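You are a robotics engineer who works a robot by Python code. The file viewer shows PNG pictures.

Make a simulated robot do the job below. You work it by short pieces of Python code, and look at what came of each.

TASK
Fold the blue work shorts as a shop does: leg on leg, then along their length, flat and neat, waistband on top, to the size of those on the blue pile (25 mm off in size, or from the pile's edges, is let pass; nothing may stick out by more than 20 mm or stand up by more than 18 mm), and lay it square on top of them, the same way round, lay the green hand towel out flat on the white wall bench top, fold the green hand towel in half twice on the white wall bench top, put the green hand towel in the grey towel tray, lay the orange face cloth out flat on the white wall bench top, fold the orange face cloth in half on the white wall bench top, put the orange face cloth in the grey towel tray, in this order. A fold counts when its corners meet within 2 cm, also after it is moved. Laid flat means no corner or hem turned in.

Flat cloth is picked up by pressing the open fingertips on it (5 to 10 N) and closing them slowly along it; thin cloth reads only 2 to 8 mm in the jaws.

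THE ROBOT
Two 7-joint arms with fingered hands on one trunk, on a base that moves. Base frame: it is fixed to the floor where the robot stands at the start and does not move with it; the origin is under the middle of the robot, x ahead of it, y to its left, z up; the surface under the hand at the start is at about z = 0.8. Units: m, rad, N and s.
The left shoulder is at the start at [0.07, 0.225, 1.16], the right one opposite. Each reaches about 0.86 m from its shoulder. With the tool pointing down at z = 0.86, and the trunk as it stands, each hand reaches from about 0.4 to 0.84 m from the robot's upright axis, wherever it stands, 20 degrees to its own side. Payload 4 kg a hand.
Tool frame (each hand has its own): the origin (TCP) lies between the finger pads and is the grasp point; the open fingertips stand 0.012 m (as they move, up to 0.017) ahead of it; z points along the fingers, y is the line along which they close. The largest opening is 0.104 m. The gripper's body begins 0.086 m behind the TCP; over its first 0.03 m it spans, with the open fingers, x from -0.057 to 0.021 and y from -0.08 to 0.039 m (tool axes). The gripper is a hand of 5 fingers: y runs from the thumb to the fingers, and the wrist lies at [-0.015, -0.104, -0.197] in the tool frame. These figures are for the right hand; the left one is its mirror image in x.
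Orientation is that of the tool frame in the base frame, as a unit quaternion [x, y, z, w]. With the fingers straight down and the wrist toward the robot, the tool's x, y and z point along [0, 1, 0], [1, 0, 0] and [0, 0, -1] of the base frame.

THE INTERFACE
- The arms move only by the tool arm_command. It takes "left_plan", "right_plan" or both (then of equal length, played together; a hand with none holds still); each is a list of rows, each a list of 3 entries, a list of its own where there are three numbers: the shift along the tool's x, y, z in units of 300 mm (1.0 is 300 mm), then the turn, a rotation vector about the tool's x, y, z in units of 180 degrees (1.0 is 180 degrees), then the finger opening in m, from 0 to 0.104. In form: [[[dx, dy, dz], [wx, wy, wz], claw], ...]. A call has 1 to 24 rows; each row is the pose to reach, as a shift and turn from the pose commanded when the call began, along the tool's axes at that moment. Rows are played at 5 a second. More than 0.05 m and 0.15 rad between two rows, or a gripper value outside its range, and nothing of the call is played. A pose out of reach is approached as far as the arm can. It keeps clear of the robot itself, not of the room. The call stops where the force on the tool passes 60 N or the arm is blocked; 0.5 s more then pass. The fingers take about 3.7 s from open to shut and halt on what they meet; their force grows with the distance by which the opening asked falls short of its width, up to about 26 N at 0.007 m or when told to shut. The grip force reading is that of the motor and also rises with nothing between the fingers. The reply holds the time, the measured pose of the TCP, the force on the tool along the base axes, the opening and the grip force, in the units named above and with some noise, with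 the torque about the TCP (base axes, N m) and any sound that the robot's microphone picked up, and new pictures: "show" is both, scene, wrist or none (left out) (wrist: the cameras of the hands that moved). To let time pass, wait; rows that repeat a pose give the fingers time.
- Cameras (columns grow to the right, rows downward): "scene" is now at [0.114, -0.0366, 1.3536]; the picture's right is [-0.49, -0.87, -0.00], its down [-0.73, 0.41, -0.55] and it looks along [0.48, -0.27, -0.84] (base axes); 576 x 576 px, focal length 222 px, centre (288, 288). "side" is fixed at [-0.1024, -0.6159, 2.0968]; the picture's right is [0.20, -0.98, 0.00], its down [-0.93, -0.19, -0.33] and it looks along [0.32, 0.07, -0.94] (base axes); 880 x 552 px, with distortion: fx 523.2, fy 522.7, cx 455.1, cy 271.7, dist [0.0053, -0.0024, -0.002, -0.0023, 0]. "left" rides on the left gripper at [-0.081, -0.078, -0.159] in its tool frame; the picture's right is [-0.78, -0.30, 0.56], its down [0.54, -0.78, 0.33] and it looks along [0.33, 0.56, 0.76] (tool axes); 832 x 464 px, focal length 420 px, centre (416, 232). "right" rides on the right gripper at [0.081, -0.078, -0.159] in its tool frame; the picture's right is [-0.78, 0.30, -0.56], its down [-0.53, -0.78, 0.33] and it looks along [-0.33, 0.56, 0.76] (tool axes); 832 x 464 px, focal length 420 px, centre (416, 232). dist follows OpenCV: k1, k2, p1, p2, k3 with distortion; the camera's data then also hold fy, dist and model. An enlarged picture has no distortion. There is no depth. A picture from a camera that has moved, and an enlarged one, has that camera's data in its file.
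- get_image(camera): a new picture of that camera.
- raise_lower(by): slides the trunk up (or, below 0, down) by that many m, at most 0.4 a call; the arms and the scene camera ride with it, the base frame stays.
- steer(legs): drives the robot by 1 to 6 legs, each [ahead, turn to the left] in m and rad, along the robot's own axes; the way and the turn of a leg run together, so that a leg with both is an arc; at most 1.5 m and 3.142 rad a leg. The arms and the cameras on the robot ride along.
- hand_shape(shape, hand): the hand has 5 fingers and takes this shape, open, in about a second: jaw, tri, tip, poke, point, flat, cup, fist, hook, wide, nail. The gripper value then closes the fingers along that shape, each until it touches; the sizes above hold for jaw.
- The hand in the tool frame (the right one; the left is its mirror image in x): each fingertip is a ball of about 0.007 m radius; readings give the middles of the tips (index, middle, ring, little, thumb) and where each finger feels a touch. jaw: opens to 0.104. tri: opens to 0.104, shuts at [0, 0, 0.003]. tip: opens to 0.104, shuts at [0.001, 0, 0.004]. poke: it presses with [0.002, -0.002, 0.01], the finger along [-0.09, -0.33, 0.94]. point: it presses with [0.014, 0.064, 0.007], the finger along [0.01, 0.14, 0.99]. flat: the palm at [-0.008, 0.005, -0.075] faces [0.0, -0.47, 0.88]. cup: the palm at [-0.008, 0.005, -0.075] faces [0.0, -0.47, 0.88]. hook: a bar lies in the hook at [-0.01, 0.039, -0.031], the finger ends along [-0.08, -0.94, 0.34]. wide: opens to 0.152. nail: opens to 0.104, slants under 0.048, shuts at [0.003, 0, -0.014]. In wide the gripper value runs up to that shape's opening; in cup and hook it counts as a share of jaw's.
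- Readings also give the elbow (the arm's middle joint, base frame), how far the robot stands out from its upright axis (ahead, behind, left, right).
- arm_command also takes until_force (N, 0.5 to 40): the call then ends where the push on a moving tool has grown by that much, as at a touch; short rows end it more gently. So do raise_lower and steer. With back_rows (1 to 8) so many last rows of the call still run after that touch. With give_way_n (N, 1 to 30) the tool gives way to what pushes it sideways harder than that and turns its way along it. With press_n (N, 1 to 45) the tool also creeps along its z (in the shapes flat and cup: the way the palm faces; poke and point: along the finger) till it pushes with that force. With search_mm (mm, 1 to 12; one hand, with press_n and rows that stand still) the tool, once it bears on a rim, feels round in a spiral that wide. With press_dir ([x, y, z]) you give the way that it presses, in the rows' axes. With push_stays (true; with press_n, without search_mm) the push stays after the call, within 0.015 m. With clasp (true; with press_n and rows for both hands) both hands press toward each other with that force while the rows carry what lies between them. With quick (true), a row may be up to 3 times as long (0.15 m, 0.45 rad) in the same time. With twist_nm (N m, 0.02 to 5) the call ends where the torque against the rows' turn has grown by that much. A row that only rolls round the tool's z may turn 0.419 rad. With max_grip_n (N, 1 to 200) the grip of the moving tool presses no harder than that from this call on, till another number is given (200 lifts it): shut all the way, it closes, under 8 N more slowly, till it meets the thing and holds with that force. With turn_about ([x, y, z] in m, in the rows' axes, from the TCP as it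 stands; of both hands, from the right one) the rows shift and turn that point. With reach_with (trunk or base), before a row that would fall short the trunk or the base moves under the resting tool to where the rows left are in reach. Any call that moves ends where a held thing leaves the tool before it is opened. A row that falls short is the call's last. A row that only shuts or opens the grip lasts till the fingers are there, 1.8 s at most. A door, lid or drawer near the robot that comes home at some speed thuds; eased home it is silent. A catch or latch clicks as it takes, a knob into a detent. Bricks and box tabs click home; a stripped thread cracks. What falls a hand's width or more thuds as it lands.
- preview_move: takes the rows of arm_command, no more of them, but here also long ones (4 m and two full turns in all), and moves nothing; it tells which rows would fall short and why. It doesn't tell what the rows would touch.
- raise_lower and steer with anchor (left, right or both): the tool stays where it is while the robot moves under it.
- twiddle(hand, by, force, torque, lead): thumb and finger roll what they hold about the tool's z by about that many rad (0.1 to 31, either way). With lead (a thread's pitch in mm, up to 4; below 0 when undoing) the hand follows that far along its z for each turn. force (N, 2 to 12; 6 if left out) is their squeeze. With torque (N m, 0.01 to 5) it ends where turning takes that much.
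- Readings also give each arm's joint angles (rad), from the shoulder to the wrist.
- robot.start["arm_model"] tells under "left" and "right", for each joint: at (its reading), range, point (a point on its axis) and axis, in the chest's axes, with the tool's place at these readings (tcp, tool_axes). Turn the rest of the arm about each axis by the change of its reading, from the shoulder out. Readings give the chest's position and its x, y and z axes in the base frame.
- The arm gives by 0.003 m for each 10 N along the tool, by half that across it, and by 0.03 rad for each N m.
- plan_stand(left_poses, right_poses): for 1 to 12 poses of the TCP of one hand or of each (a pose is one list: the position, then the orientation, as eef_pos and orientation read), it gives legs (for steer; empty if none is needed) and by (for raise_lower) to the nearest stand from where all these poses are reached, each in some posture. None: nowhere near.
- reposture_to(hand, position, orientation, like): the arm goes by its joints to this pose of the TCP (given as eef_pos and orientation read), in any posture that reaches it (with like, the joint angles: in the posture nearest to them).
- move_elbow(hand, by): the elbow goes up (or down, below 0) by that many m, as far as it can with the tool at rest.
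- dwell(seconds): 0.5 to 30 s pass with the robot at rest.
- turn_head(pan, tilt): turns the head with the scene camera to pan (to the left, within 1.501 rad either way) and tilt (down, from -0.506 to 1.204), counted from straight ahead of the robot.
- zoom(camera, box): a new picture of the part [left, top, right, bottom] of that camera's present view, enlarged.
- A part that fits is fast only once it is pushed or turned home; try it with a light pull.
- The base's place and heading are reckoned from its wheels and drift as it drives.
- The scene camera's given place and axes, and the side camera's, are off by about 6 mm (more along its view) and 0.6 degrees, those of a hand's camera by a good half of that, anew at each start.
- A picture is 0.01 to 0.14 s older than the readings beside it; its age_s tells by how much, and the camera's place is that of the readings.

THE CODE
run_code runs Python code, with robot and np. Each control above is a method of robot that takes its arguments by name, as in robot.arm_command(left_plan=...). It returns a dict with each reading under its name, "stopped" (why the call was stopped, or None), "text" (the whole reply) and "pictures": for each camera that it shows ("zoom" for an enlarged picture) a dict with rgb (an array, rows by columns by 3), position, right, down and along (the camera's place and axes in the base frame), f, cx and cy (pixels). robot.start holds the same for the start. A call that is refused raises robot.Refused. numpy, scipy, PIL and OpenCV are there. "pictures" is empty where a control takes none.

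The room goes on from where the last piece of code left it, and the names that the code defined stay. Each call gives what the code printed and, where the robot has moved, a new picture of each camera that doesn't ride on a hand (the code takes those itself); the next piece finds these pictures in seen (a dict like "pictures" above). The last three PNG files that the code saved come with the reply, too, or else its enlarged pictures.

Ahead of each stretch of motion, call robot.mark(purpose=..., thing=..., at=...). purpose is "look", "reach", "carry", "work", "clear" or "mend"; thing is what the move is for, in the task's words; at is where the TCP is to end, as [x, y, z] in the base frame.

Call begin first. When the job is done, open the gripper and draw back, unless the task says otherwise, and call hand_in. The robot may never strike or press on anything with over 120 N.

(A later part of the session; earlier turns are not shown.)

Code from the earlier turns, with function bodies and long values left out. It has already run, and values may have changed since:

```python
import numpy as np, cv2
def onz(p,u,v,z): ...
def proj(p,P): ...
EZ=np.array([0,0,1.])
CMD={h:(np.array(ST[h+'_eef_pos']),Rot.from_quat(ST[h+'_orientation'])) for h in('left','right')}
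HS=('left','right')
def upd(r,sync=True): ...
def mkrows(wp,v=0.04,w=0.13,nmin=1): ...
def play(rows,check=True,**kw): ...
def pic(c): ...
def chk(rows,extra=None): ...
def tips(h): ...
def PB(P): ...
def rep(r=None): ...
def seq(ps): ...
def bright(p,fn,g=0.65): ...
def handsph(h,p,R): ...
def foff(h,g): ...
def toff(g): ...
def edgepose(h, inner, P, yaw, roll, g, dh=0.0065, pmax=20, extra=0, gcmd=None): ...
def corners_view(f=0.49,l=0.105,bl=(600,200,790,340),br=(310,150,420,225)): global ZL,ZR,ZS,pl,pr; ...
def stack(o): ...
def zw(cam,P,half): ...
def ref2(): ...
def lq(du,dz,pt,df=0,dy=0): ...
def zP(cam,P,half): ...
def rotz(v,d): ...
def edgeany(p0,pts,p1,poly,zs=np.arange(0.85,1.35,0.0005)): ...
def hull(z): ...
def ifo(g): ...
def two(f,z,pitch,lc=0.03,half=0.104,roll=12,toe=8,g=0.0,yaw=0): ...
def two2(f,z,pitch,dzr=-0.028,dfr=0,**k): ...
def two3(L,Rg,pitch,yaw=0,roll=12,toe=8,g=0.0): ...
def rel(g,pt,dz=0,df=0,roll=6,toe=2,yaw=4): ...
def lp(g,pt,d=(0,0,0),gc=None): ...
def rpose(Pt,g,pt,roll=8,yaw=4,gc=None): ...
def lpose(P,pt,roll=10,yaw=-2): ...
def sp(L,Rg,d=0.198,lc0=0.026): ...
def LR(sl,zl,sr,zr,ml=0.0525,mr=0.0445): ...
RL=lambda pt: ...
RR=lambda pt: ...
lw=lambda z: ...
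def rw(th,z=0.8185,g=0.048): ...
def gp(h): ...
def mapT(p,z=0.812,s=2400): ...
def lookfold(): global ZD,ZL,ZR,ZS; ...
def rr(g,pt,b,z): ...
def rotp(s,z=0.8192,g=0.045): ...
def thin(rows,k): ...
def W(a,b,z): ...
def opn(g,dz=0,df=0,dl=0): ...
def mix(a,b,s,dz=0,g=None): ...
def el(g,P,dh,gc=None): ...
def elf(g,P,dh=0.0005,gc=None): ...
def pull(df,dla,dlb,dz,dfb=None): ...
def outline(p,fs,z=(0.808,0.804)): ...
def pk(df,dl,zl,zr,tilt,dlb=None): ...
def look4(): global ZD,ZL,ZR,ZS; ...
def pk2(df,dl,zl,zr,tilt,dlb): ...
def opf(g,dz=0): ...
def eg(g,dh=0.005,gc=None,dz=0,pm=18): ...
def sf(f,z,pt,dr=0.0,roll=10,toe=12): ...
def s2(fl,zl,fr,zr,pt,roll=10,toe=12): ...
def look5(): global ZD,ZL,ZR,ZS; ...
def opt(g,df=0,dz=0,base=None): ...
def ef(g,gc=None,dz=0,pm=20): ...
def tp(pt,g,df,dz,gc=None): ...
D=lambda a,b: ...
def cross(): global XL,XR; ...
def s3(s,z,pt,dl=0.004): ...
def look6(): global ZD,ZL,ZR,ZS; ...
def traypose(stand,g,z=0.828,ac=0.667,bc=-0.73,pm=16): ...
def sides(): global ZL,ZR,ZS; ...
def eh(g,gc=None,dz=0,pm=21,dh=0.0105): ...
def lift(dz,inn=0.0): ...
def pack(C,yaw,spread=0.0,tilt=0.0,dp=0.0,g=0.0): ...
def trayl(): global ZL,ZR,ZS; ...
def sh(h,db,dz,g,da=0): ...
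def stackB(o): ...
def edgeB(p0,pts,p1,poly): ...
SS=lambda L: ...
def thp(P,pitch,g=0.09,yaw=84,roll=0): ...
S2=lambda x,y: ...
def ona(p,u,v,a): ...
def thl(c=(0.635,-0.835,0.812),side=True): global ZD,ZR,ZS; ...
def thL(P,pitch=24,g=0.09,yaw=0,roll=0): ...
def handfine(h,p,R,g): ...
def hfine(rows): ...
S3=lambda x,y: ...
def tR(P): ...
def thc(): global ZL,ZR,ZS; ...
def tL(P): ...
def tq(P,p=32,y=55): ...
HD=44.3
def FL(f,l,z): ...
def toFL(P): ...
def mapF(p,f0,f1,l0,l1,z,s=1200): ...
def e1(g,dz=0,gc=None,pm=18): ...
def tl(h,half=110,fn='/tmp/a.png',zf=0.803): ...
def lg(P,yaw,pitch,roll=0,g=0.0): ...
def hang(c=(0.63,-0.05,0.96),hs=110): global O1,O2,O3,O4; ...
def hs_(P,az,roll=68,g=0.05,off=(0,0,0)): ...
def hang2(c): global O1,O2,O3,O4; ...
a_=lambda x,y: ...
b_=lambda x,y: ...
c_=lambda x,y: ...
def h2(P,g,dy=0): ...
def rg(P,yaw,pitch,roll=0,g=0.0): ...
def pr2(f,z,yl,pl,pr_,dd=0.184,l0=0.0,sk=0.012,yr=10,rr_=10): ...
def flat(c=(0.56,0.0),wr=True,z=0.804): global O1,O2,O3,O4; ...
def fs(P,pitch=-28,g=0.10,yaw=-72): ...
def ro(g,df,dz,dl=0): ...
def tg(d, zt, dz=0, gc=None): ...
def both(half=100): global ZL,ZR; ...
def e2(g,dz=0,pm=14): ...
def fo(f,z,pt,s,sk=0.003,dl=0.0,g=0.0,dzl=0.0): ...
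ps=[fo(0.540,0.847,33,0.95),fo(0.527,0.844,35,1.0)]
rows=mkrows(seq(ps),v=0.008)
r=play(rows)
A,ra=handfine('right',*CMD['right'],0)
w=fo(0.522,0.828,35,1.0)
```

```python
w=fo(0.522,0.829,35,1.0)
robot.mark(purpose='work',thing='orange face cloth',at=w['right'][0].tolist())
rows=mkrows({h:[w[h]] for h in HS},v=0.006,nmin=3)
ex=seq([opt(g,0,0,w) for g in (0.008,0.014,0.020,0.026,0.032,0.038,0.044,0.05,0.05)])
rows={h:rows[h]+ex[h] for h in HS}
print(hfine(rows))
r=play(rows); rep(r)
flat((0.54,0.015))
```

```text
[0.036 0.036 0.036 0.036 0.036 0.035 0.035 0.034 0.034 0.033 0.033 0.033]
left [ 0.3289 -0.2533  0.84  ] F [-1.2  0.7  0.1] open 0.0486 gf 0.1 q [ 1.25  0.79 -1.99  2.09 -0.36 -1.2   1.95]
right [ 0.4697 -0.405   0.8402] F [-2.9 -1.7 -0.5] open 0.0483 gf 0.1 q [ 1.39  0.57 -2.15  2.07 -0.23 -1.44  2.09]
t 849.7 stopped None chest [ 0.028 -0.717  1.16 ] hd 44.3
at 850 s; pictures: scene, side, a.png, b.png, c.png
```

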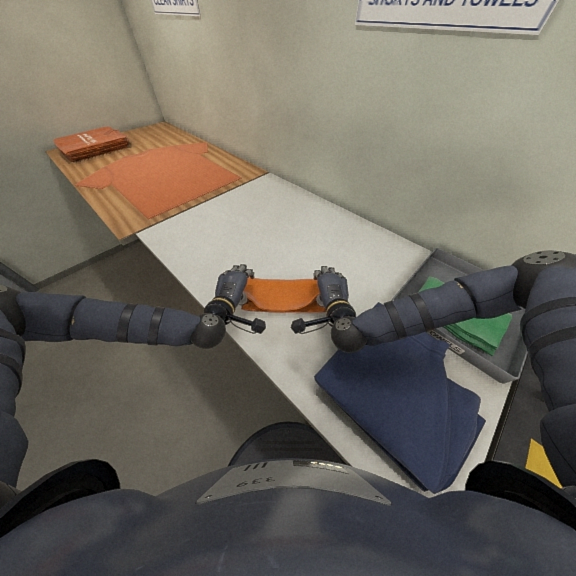

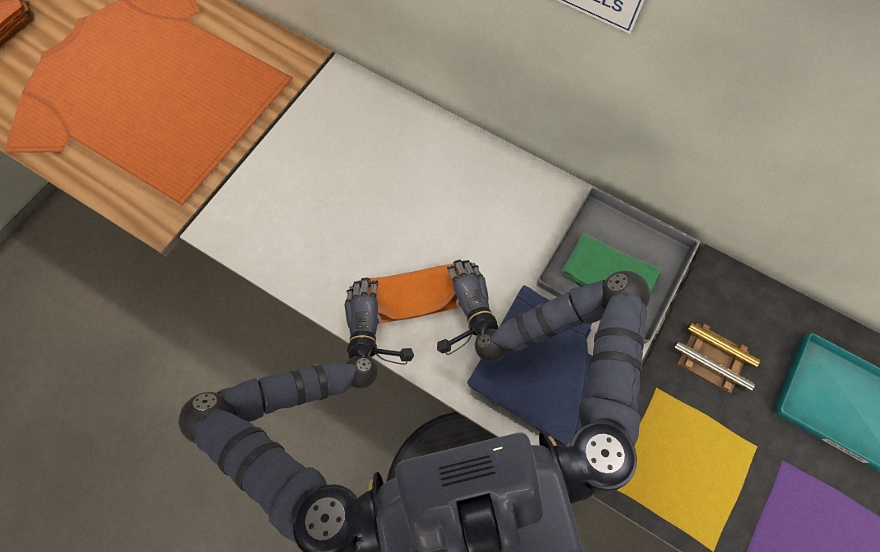

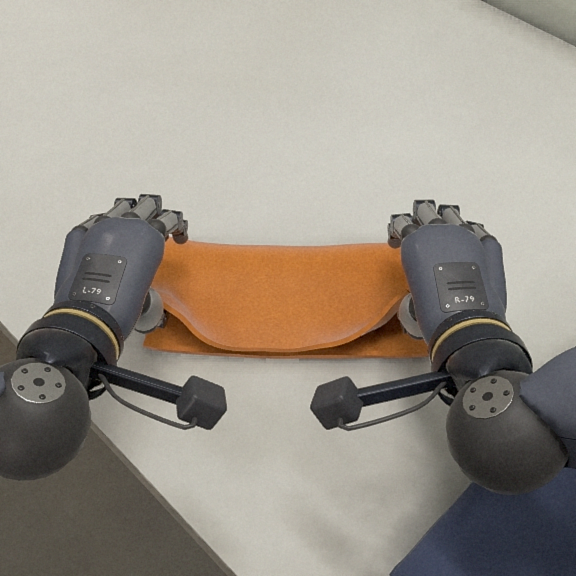

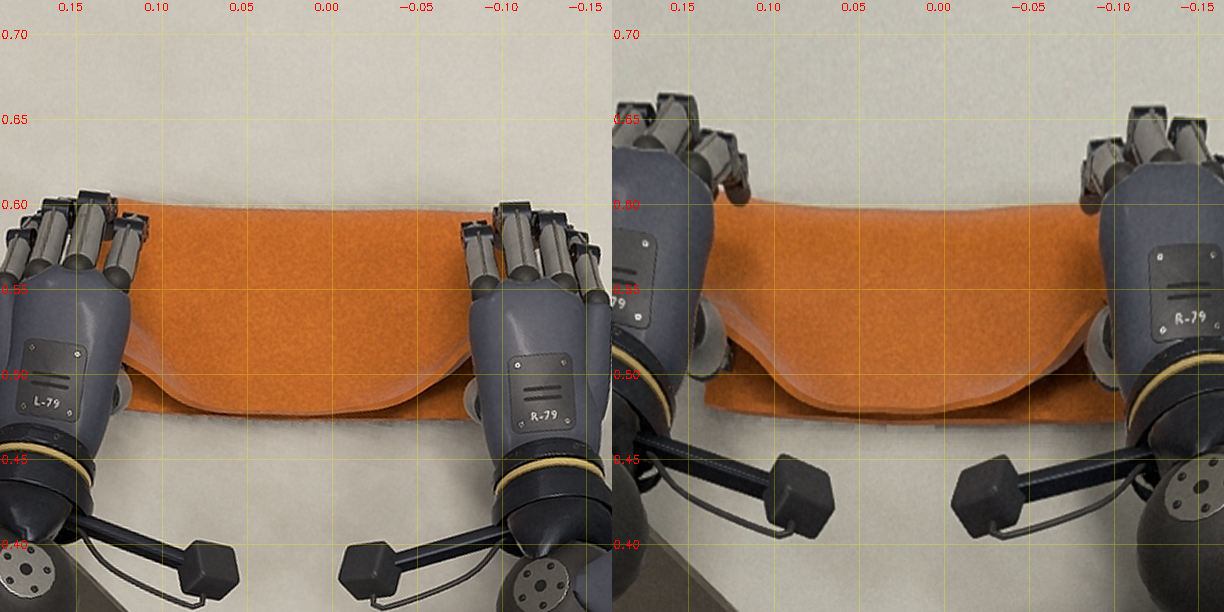

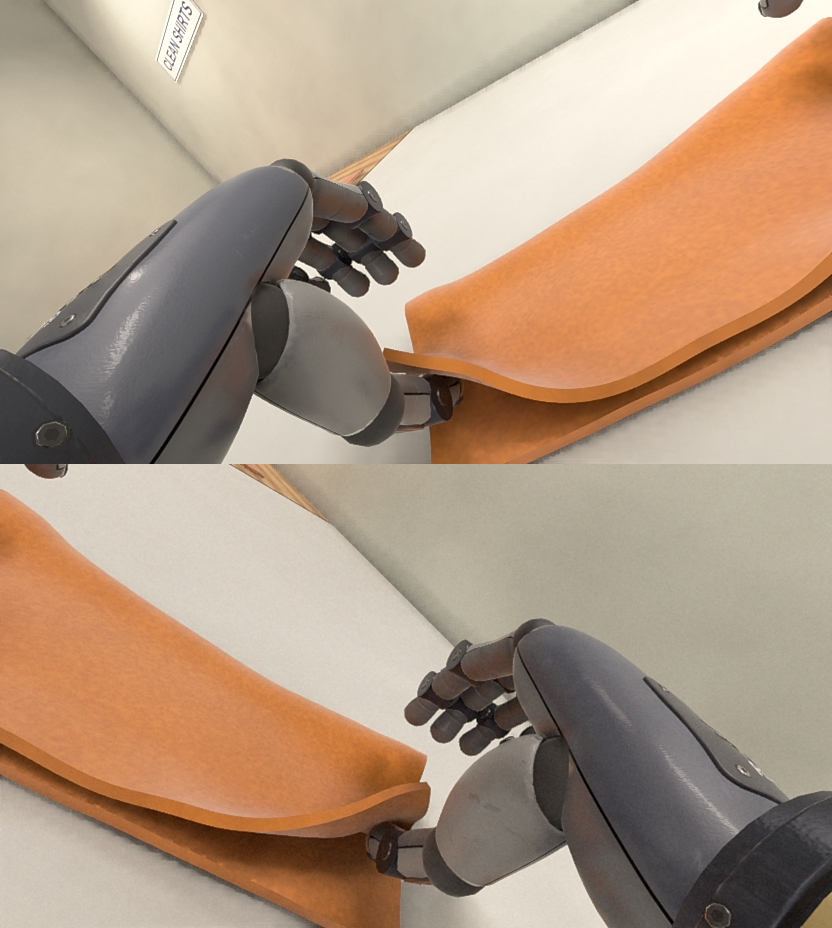

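```python
wb=fo(0.522,0.829,35,1.0)
ps=[opt(0.055,-0.015,0.0,wb),opt(0.062,-0.04,0.002,wb),opt(0.07,-0.062,0.008,wb),opt(0.07,-0.068,0.018,wb)]
rows=mkrows(seq(ps),v=0.006)
print(len(rows['left']),hfine(rows)); print(chk(rows))
for p in ps:
    B,rb=handsph('right',*p['right'][:2]); print((B[:,2]-rb).round(3), PB(B[0]).round(3))
robot.mark(purpose='clear',thing='orange face cloth',at=ps[-1]['right'][0].tolist())
r=play(rows); rep(r)
flat((0.54,0.015))
```

```text
12 [0.033 0.033 0.033 0.032 0.032 0.032 0.032 0.032 0.032 0.032 0.032 0.032]
every row is in reach
[0.897 0.911 0.889 0.864 0.841 0.908 0.923] [ 0.345 -0.576  0.944]
[0.901 0.915 0.893 0.868 0.845 0.912 0.927] [ 0.329 -0.592  0.948]
[0.91  0.924 0.901 0.876 0.854 0.92  0.935] [ 0.316 -0.605  0.957]
[0.92  0.934 0.911 0.886 0.864 0.93  0.945] [ 0.311 -0.609  0.967]
left [ 0.287  -0.2956  0.8638] F [-0.5  2.3 -0.1] open 0.0703 gf 0.1 q [ 1.23  0.85 -2.01  2.31 -0.39 -1.37  1.89]
right [ 0.4271 -0.4464  0.8646] F [-0.  -0.5 -1.8] open 0.0707 gf 0.1 q [ 1.38  0.59 -2.17  2.28 -0.25 -1.63  2.05]
t 852.5 stopped None chest [ 0.028 -0.717  1.159] hd 44.3
at 853 s; pictures: scene, side, a.png, b.png, c.png
```

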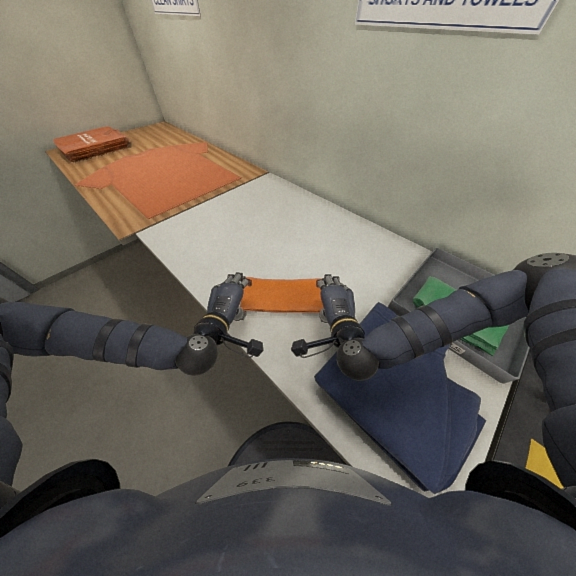

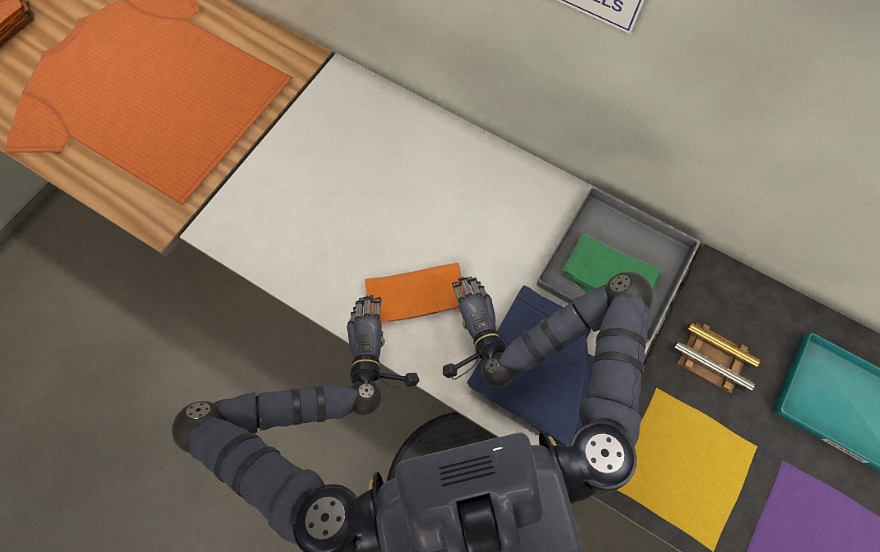

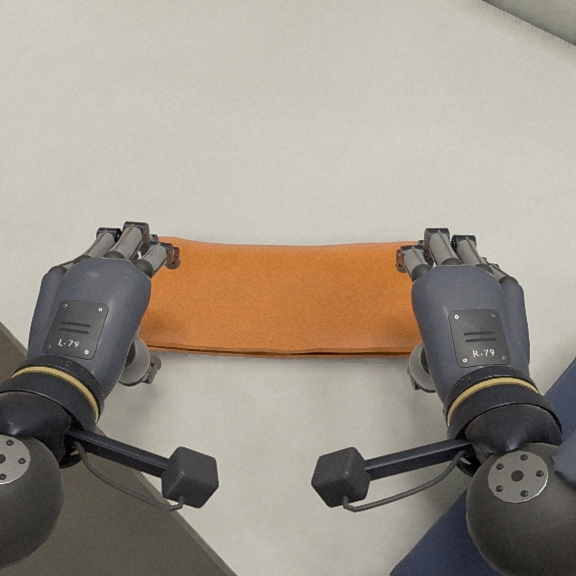

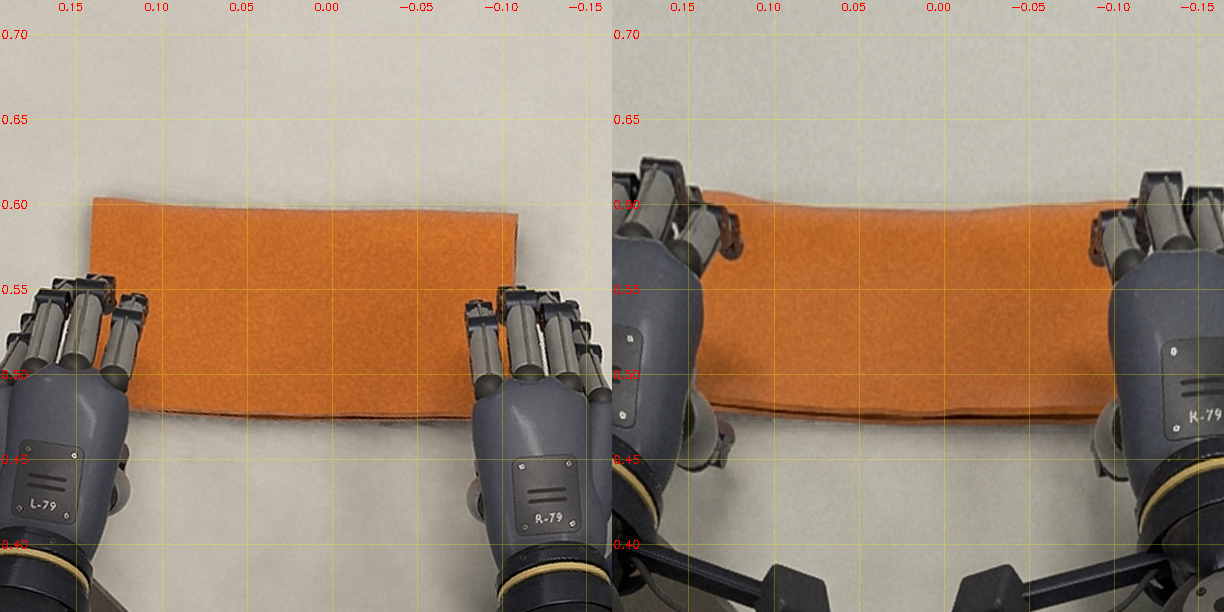

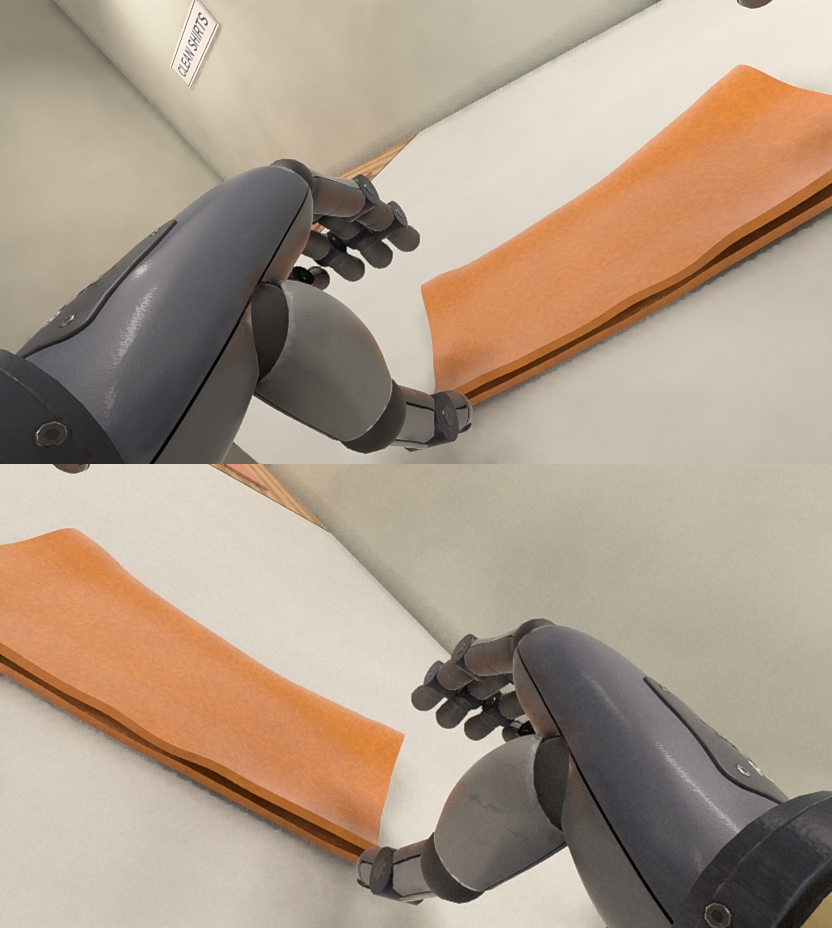

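```python
ZL=zw('left',FL(0.485,0.135,0.806),55); ZR=zw('right',FL(0.476,-0.10,0.806),55)
bright({'rgb':np.vstack([ZL['rgb'],ZR['rgb']])},'/tmp/a.png',0.7)
print(ZL['rgb'].shape)
for h in HS: print(h,[toFL(t).round(4) for t in tips(h)])
for nm,Z,P in (('L',ZL,FL(0.483,0.141,0.803)),('R',ZR,FL(0.474,-0.107,0.803))): print(nm,proj(Z,P))
```

```text
(464, 832, 3)
left [array([0.5151, 0.1071, 0.8845]), array([0.5181, 0.1246, 0.884 ]), array([0.5182, 0.1413, 0.886 ]), array([0.5123, 0.1561, 0.8947]), array([0.4466, 0.1222, 0.8371])]
right [array([ 0.511 , -0.0798,  0.8851]), array([ 0.5114, -0.0965,  0.8854]), array([ 0.5124, -0.1137,  0.8885]), array([ 0.507 , -0.1286,  0.8987]), array([ 0.4415, -0.0897,  0.8371])]
L [394.47889695 283.1837195 ]
R [449.77857922 288.79043689]
at 853 s; pictures: a.png
```

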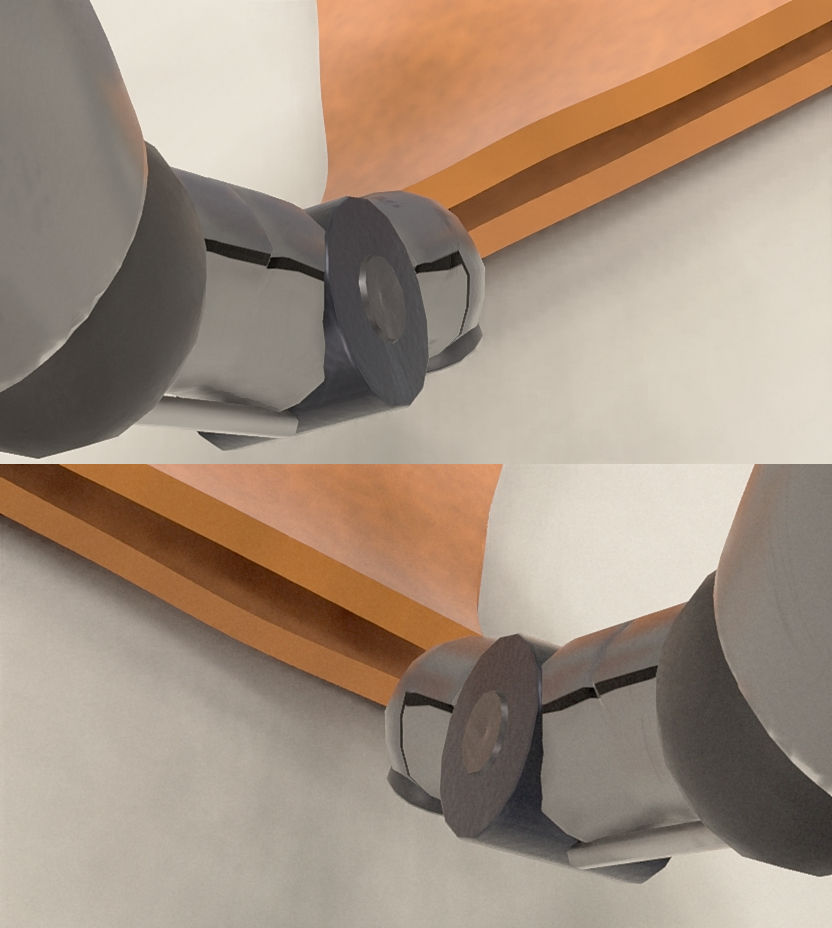

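```python
PIN={'left':FL(0.5255,0.1265,0.8145),'right':FL(0.5195,-0.0985,0.8145)}; YW={'left':HD-8,'right':HD+2}; RO={'left':-3,'right':3}
def e3(g,dz=0,pm=18): return {h:edgepose(h,'f',PIN[h]+EZ*dz,YW[h],RO[h],g,dh=0.006,pmax=pm) for h in HS}
for g in (0.05,0.016):
    for h in HS:
        w=e3(g)[h]; print(g,h,[toFL(w[0]+w[1].apply(v)).round(4).tolist() for v in (toff(g),foff(h,g),np.array([0.006*(1 if h=='right' else -1),0.007+g/2,0.003]))])
rows=mkrows(seq([e3(0.052,0.02)]),v=0.01,w=0.07)
cl_=seq([e3(g,-0.0018) for g in list(np.arange(0.05,0.004,-0.005))])
print(len(rows['left']),hfine(rows),hfine(cl_),chk(rows,cl_))
robot.mark(purpose='reach',thing='near corners of the folded orange face cloth',at=e3(0.05)['right'][0].tolist())
r=play(rows); r2=robot.dwell(seconds=1.0); upd(r2,False); rep(r); both(90)
```

```text
0.05 left [[0.4599, 0.1247, 0.8086], [0.5255, 0.1265, 0.8145], [0.5229, 0.1098, 0.8164]]
0.05 right [[0.4544, -0.0898, 0.8086], [0.5195, -0.0985, 0.8145], [0.5187, -0.0816, 0.8164]]
0.016 left [[0.4938, 0.1199, 0.8085], [0.5255, 0.1265, 0.8145], [0.5227, 0.1098, 0.8163]]
0.016 right [[0.4887, -0.0886, 0.8085], [0.5195, -0.0985, 0.8145], [0.5185, -0.0816, 0.8163]]
8 [0.031 0.03  0.029 0.029 0.028 0.026 0.025 0.024] [0.024 0.024 0.024 0.024 0.024 0.024 0.024 0.025 0.025 0.025] every row is in reach
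left [ 0.2932 -0.2865  0.8343] F [-0.2 -0.2 -0.4] open 0.0517 gf 0.2 q [ 1.46  0.81 -1.96  2.16  0.42 -1.1   1.64]
right [ 0.436  -0.4391  0.8337] F [-0.4 -1.5  0.2] open 0.0521 gf 0.1 q [ 1.51  0.62 -2.01  2.14  0.45 -1.26  1.85]
t 855.7 stopped None chest [ 0.028 -0.717  1.159] hd 44.3
left [[0.5225, 0.1089, 0.834], [0.5243, 0.1257, 0.8334], [0.528, 0.143, 0.8368], [0.5307, 0.1578, 0.8488], [0.4574, 0.1251, 0.8269]]
right [[0.5189, -0.0817, 0.8342], [0.5205, -0.0983, 0.8325], [0.5215, -0.1163, 0.8363], [0.5207, -0.1303, 0.8477], [0.4522, -0.0896, 0.8266]]
at 856 s; pictures: scene, side, a.png
```

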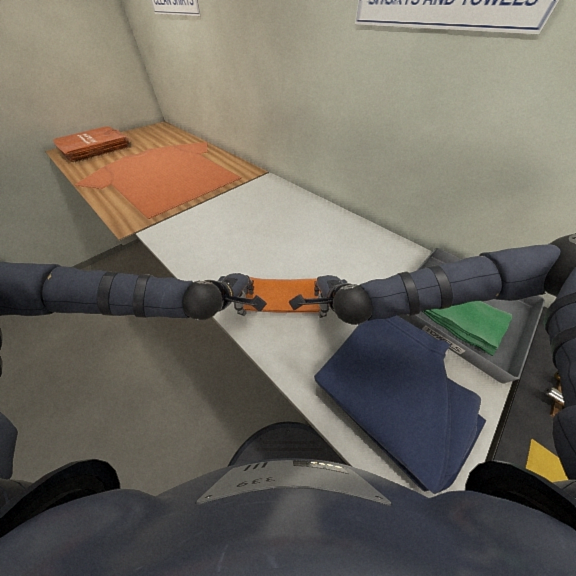

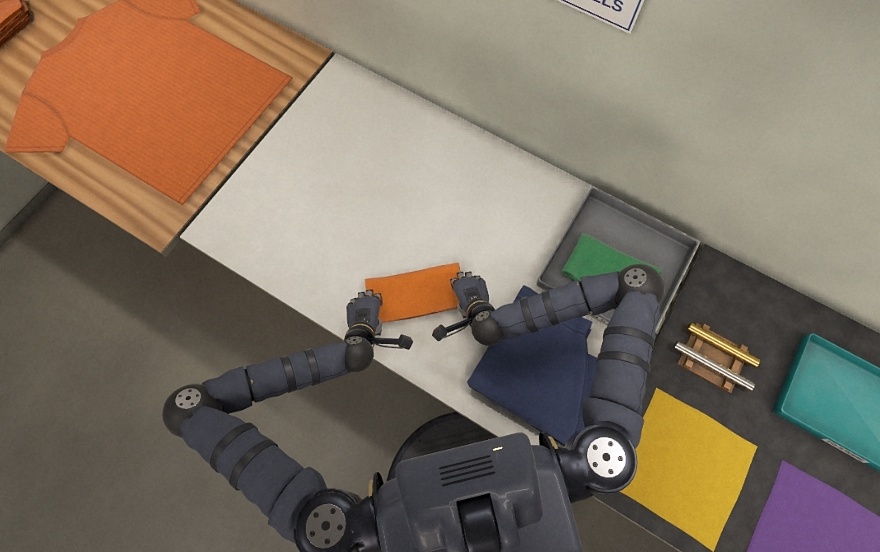

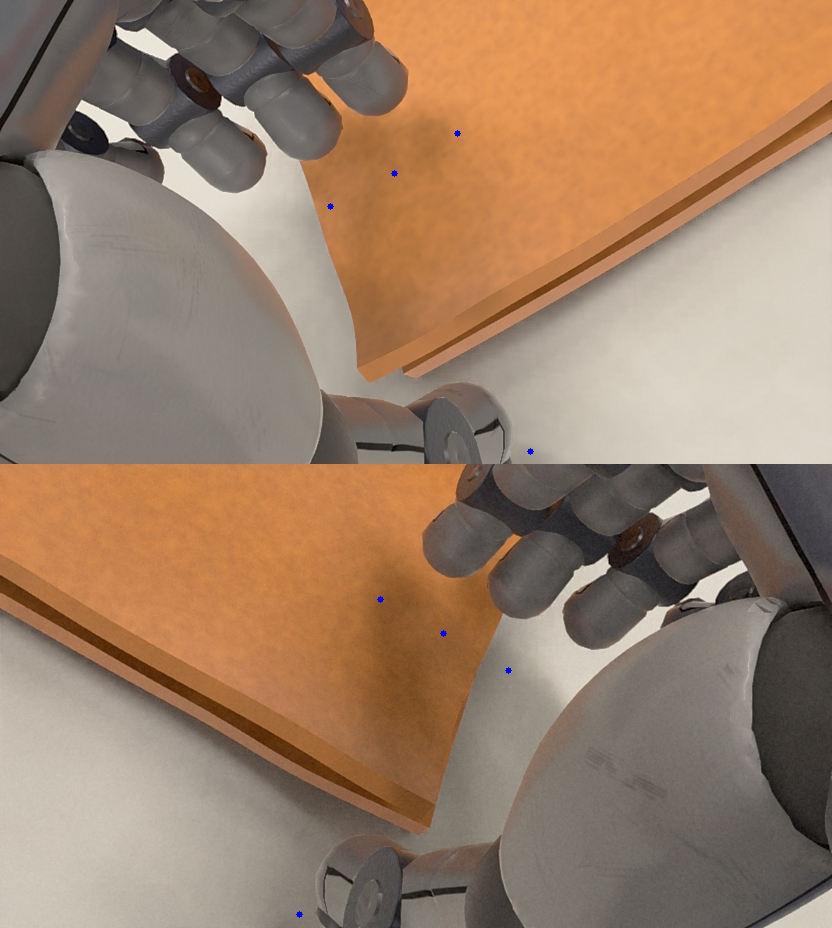

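```python
Lt=toFL(onz(ZL,363,375,0.809)); Lb=toFL(onz(ZL,410,375,0.803)); Rt=toFL(onz(ZR,432,815-464,0.807)); Rb=toFL(onz(ZR,421,830-464,0.803))
print(Lt.round(4),Lb.round(4),np.linalg.norm(Lt-Lb).round(4)); print(Rt.round(4),Rb.round(4),np.linalg.norm(Rt-Rb).round(4))
print('edge L',toFL(onz(ZL,520,315,0.803)).round(4),toFL(onz(ZL,500,300,0.809)).round(4),'side',toFL(onz(ZL,315,205,0.809)).round(4))
print('edge R',toFL(onz(ZR,320,780-464,0.803)).round(4),toFL(onz(ZR,330,760-464,0.809)).round(4),'side',toFL(onz(ZR,480,660-464,0.807)).round(4))
```

```text
[0.4857 0.1474 0.809 ] [0.4831 0.1409 0.803 ] 0.0093
[ 0.4795 -0.1066  0.807 ] [ 0.4776 -0.1073  0.803 ] 0.0045
edge L [0.4798 0.1152 0.803 ] [0.4815 0.1155 0.809 ] side [0.5263 0.1435 0.809 ]
edge R [ 0.4762 -0.0839  0.803 ] [ 0.4777 -0.0822  0.809 ] side [ 0.5168 -0.1067  0.807 ]
at 856 s; pictures: none, as the robot has not moved
```

```python
PIN={'left':FL(0.529,0.1275,0.8145),'right':FL(0.5245,-0.0975,0.8145)}
rows=seq([e3(0.052,0.012),e3(0.052,0.006),e3(0.052,0.002),e3(0.052,-0.001),e3(0.052,-0.0018),e3(0.052,-0.0018)])
robot.mark(purpose='reach',thing='near corners of the folded orange face cloth',at=e3(0.05)['right'][0].tolist())
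r=play(rows,max_grip_n=200); print({h:(r[h+'_force'][2],np.array([toFL(x) for x in tips(h)]).round(4)[[0,1,4],2].tolist()) for h in HS}, r.get('left_touch'))
print([l for l in r['text'].split('\n') if 'touch' in l])
both(90)
```

```text
{'left': (6.7, [0.8158, 0.8152, 0.8087]), 'right': (9.5, [0.8163, 0.8146, 0.8088])} [None, None, None, None, [-0.0034, -0.0379, 0.012]]
['left_touch: [-, -, -, -, [-0.0034, -0.0379, 0.012]]', 'right_touch: [-, -, -, -, [0.0034, -0.0378, 0.0119]]']
left [[0.5259, 0.1098, 0.8158], [0.5278, 0.1266, 0.8152], [0.5315, 0.144, 0.8185], [0.5342, 0.1587, 0.8305], [0.4608, 0.126, 0.8087]]
right [[0.5236, -0.0805, 0.8163], [0.5251, -0.0971, 0.8146], [0.5262, -0.1151, 0.8183], [0.5254, -0.1291, 0.8297], [0.4569, -0.0885, 0.8088]]
at 857 s; pictures: scene, side, a.png
```

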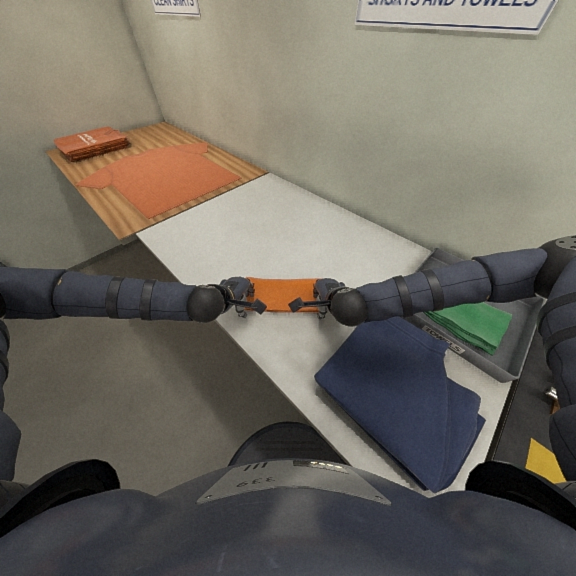

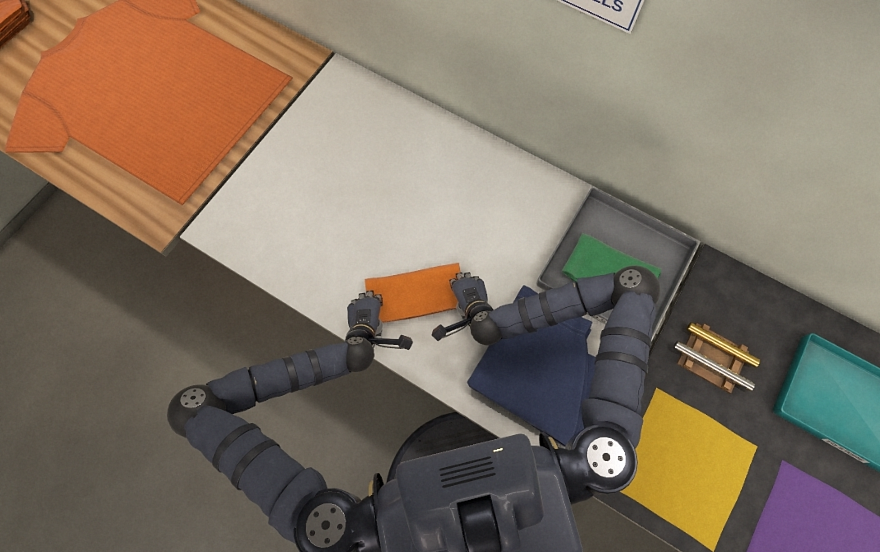

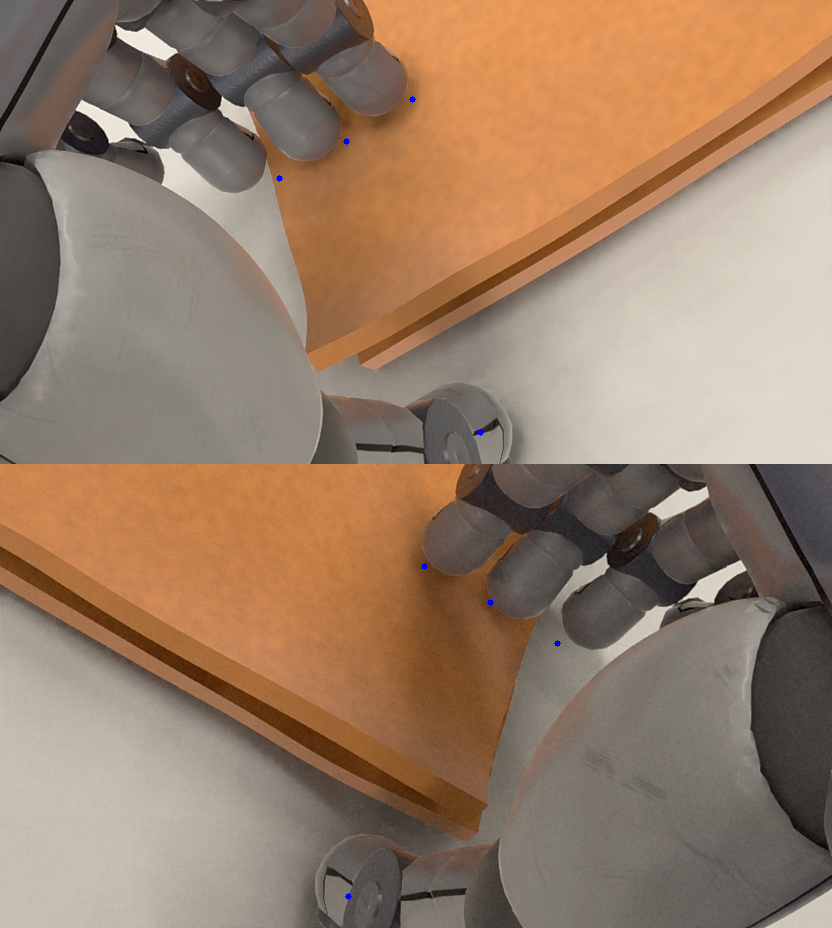

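```python
PIN={'left':FL(0.529,0.1275,0.8130),'right':FL(0.5245,-0.0975,0.8132)}
def e3(g,dz=0,pm=18): return {h:edgepose(h,'f',PIN[h]+EZ*dz,YW[h],RO[h],g,dh=0.0045,pmax=pm) for h in HS}
rows=seq([e3(g,-0.0018) for g in (0.047,0.042,0.037,0.032,0.027,0.023)])
robot.mark(purpose='work',thing='near corners of the folded orange face cloth',at=rows['right'][-1][0].tolist())
r=play(rows); rep(r); both(80)
```

```text
left [ 0.3069 -0.2757  0.8146] F [-1.1 -0.2  4.9] open 0.019 gf 3.0 q [ 1.39  0.78 -1.95  2.09  0.31 -1.07  1.66]
right [ 0.4478 -0.4245  0.8145] F [-2.7 -1.   4.2] open 0.0186 gf 1.7 q [ 1.46  0.6  -2.03  2.07  0.35 -1.22  1.87]
t 859.0 stopped None chest [ 0.027 -0.717  1.159] hd 44.3
left [[0.5202, 0.1112, 0.8143], [0.5246, 0.1269, 0.8145], [0.5241, 0.1431, 0.816], [0.5267, 0.1594, 0.8272], [0.499, 0.1174, 0.8128]]
right [[0.5197, -0.0798, 0.8143], [0.5207, -0.0969, 0.8138], [0.5177, -0.1141, 0.8149], [0.5184, -0.1297, 0.8257], [0.4955, -0.0865, 0.812]]
at 859 s; pictures: scene, side, a.png
```

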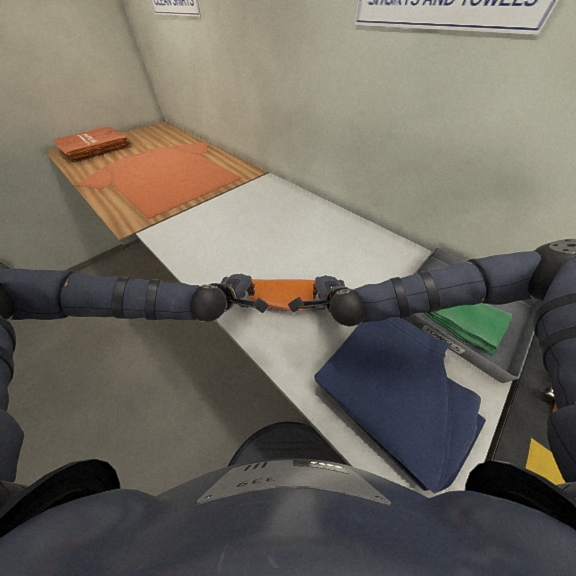

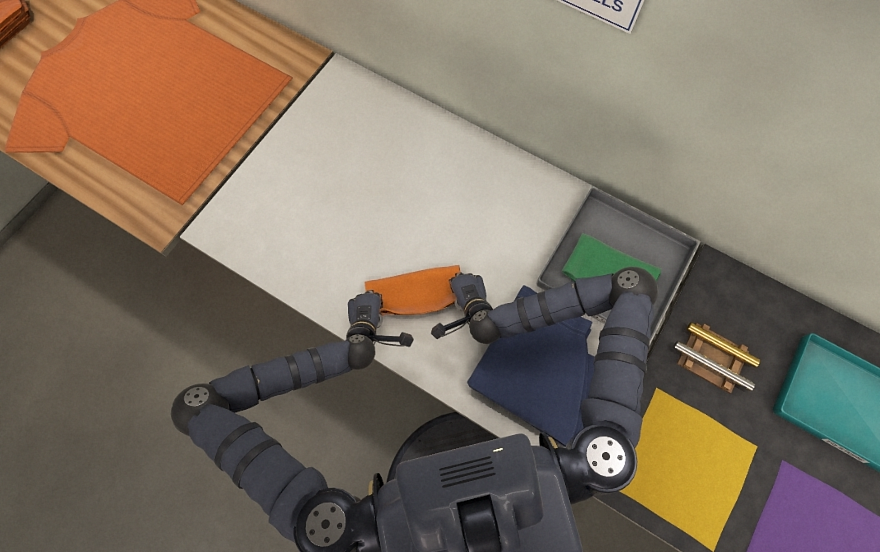

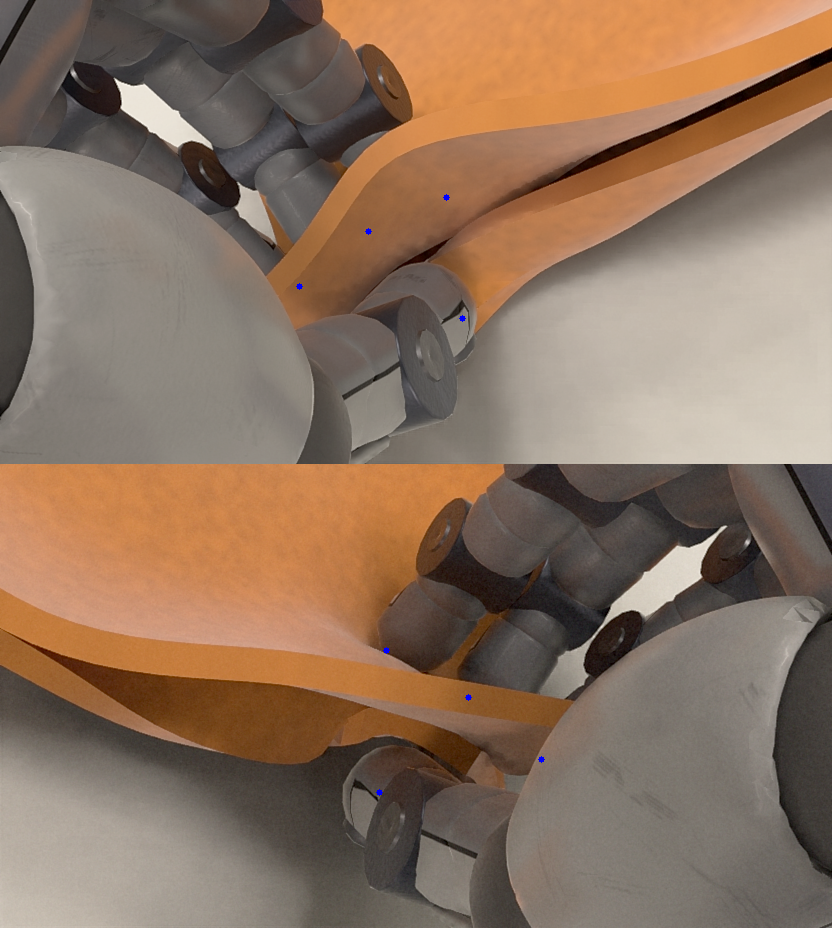

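```python
a=zw('right',tips('left')[4],45); b=zw('left',tips('right')[4],45)
bright({'rgb':np.vstack([a['rgb'],b['rgb']])},'/tmp/a.png',0.7)
O1=zP('scene',FL(0.52,0.015,0.81),55); bright(O1,'/tmp/b.png',0.7)
O3=pic('right'); O4=pic('left'); bright({'rgb':np.vstack([O4['rgb'],O3['rgb']])},'/tmp/c.png',0.7)
```

```text
at 859 s; pictures: a.png, b.png, c.png
```

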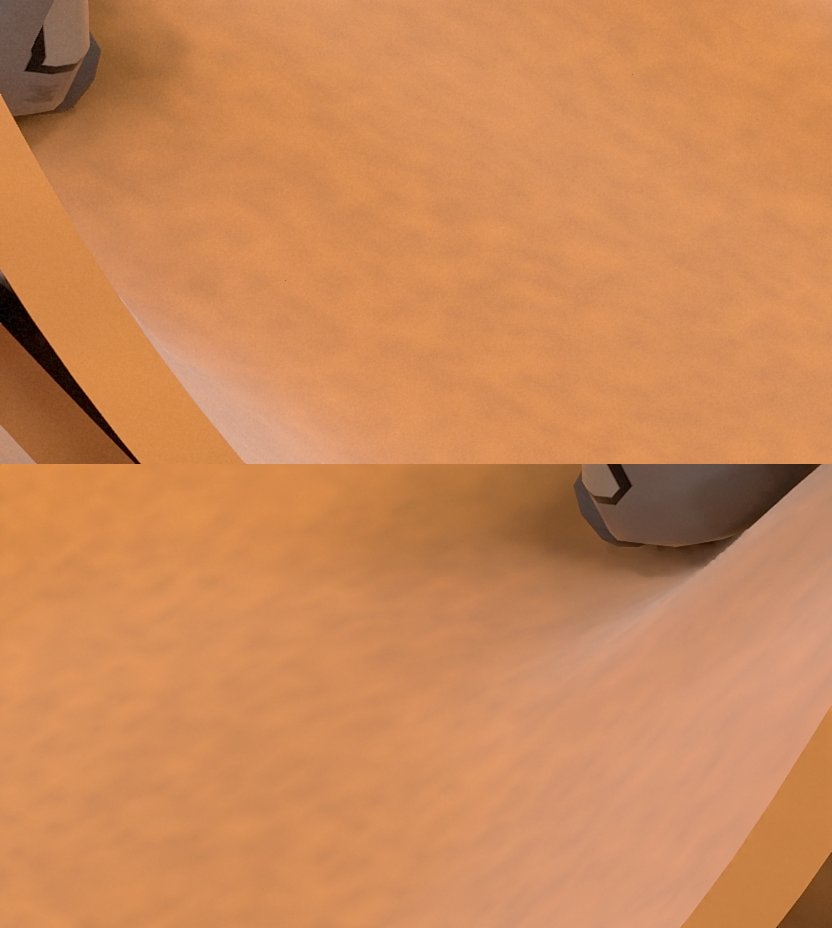

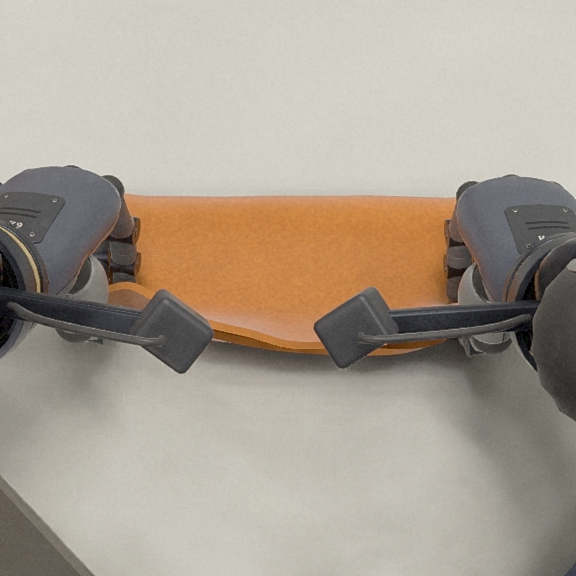

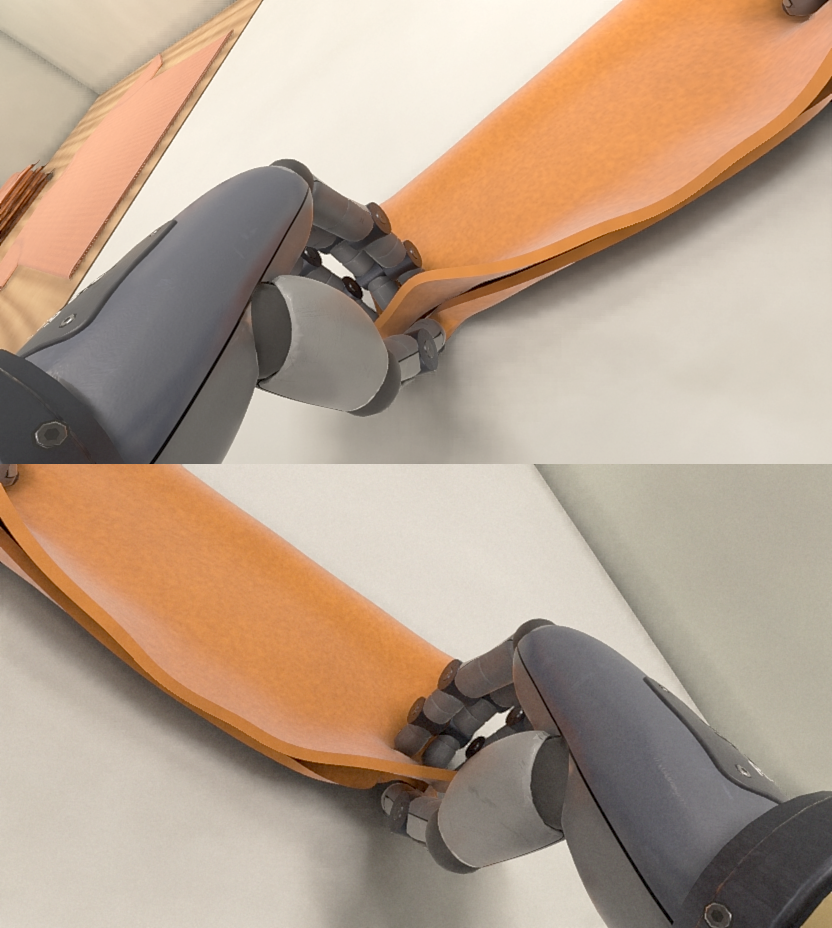

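```python
a=zw('right',tips('right')[4]+EZ*0.005,45); b=zw('left',tips('left')[4]+EZ*0.005,45)
bright({'rgb':np.vstack([a['rgb'],b['rgb']])},'/tmp/a.png',0.55)
O1=zP('scene',FL(0.50,-0.07,0.81),24); bright(O1,'/tmp/b.png',0.6)
O2=zP('side',FL(0.50,-0.04,0.81),46); bright(O2,'/tmp/c.png',0.6)
```

```text
at 859 s; pictures: a.png, b.png, c.png
```

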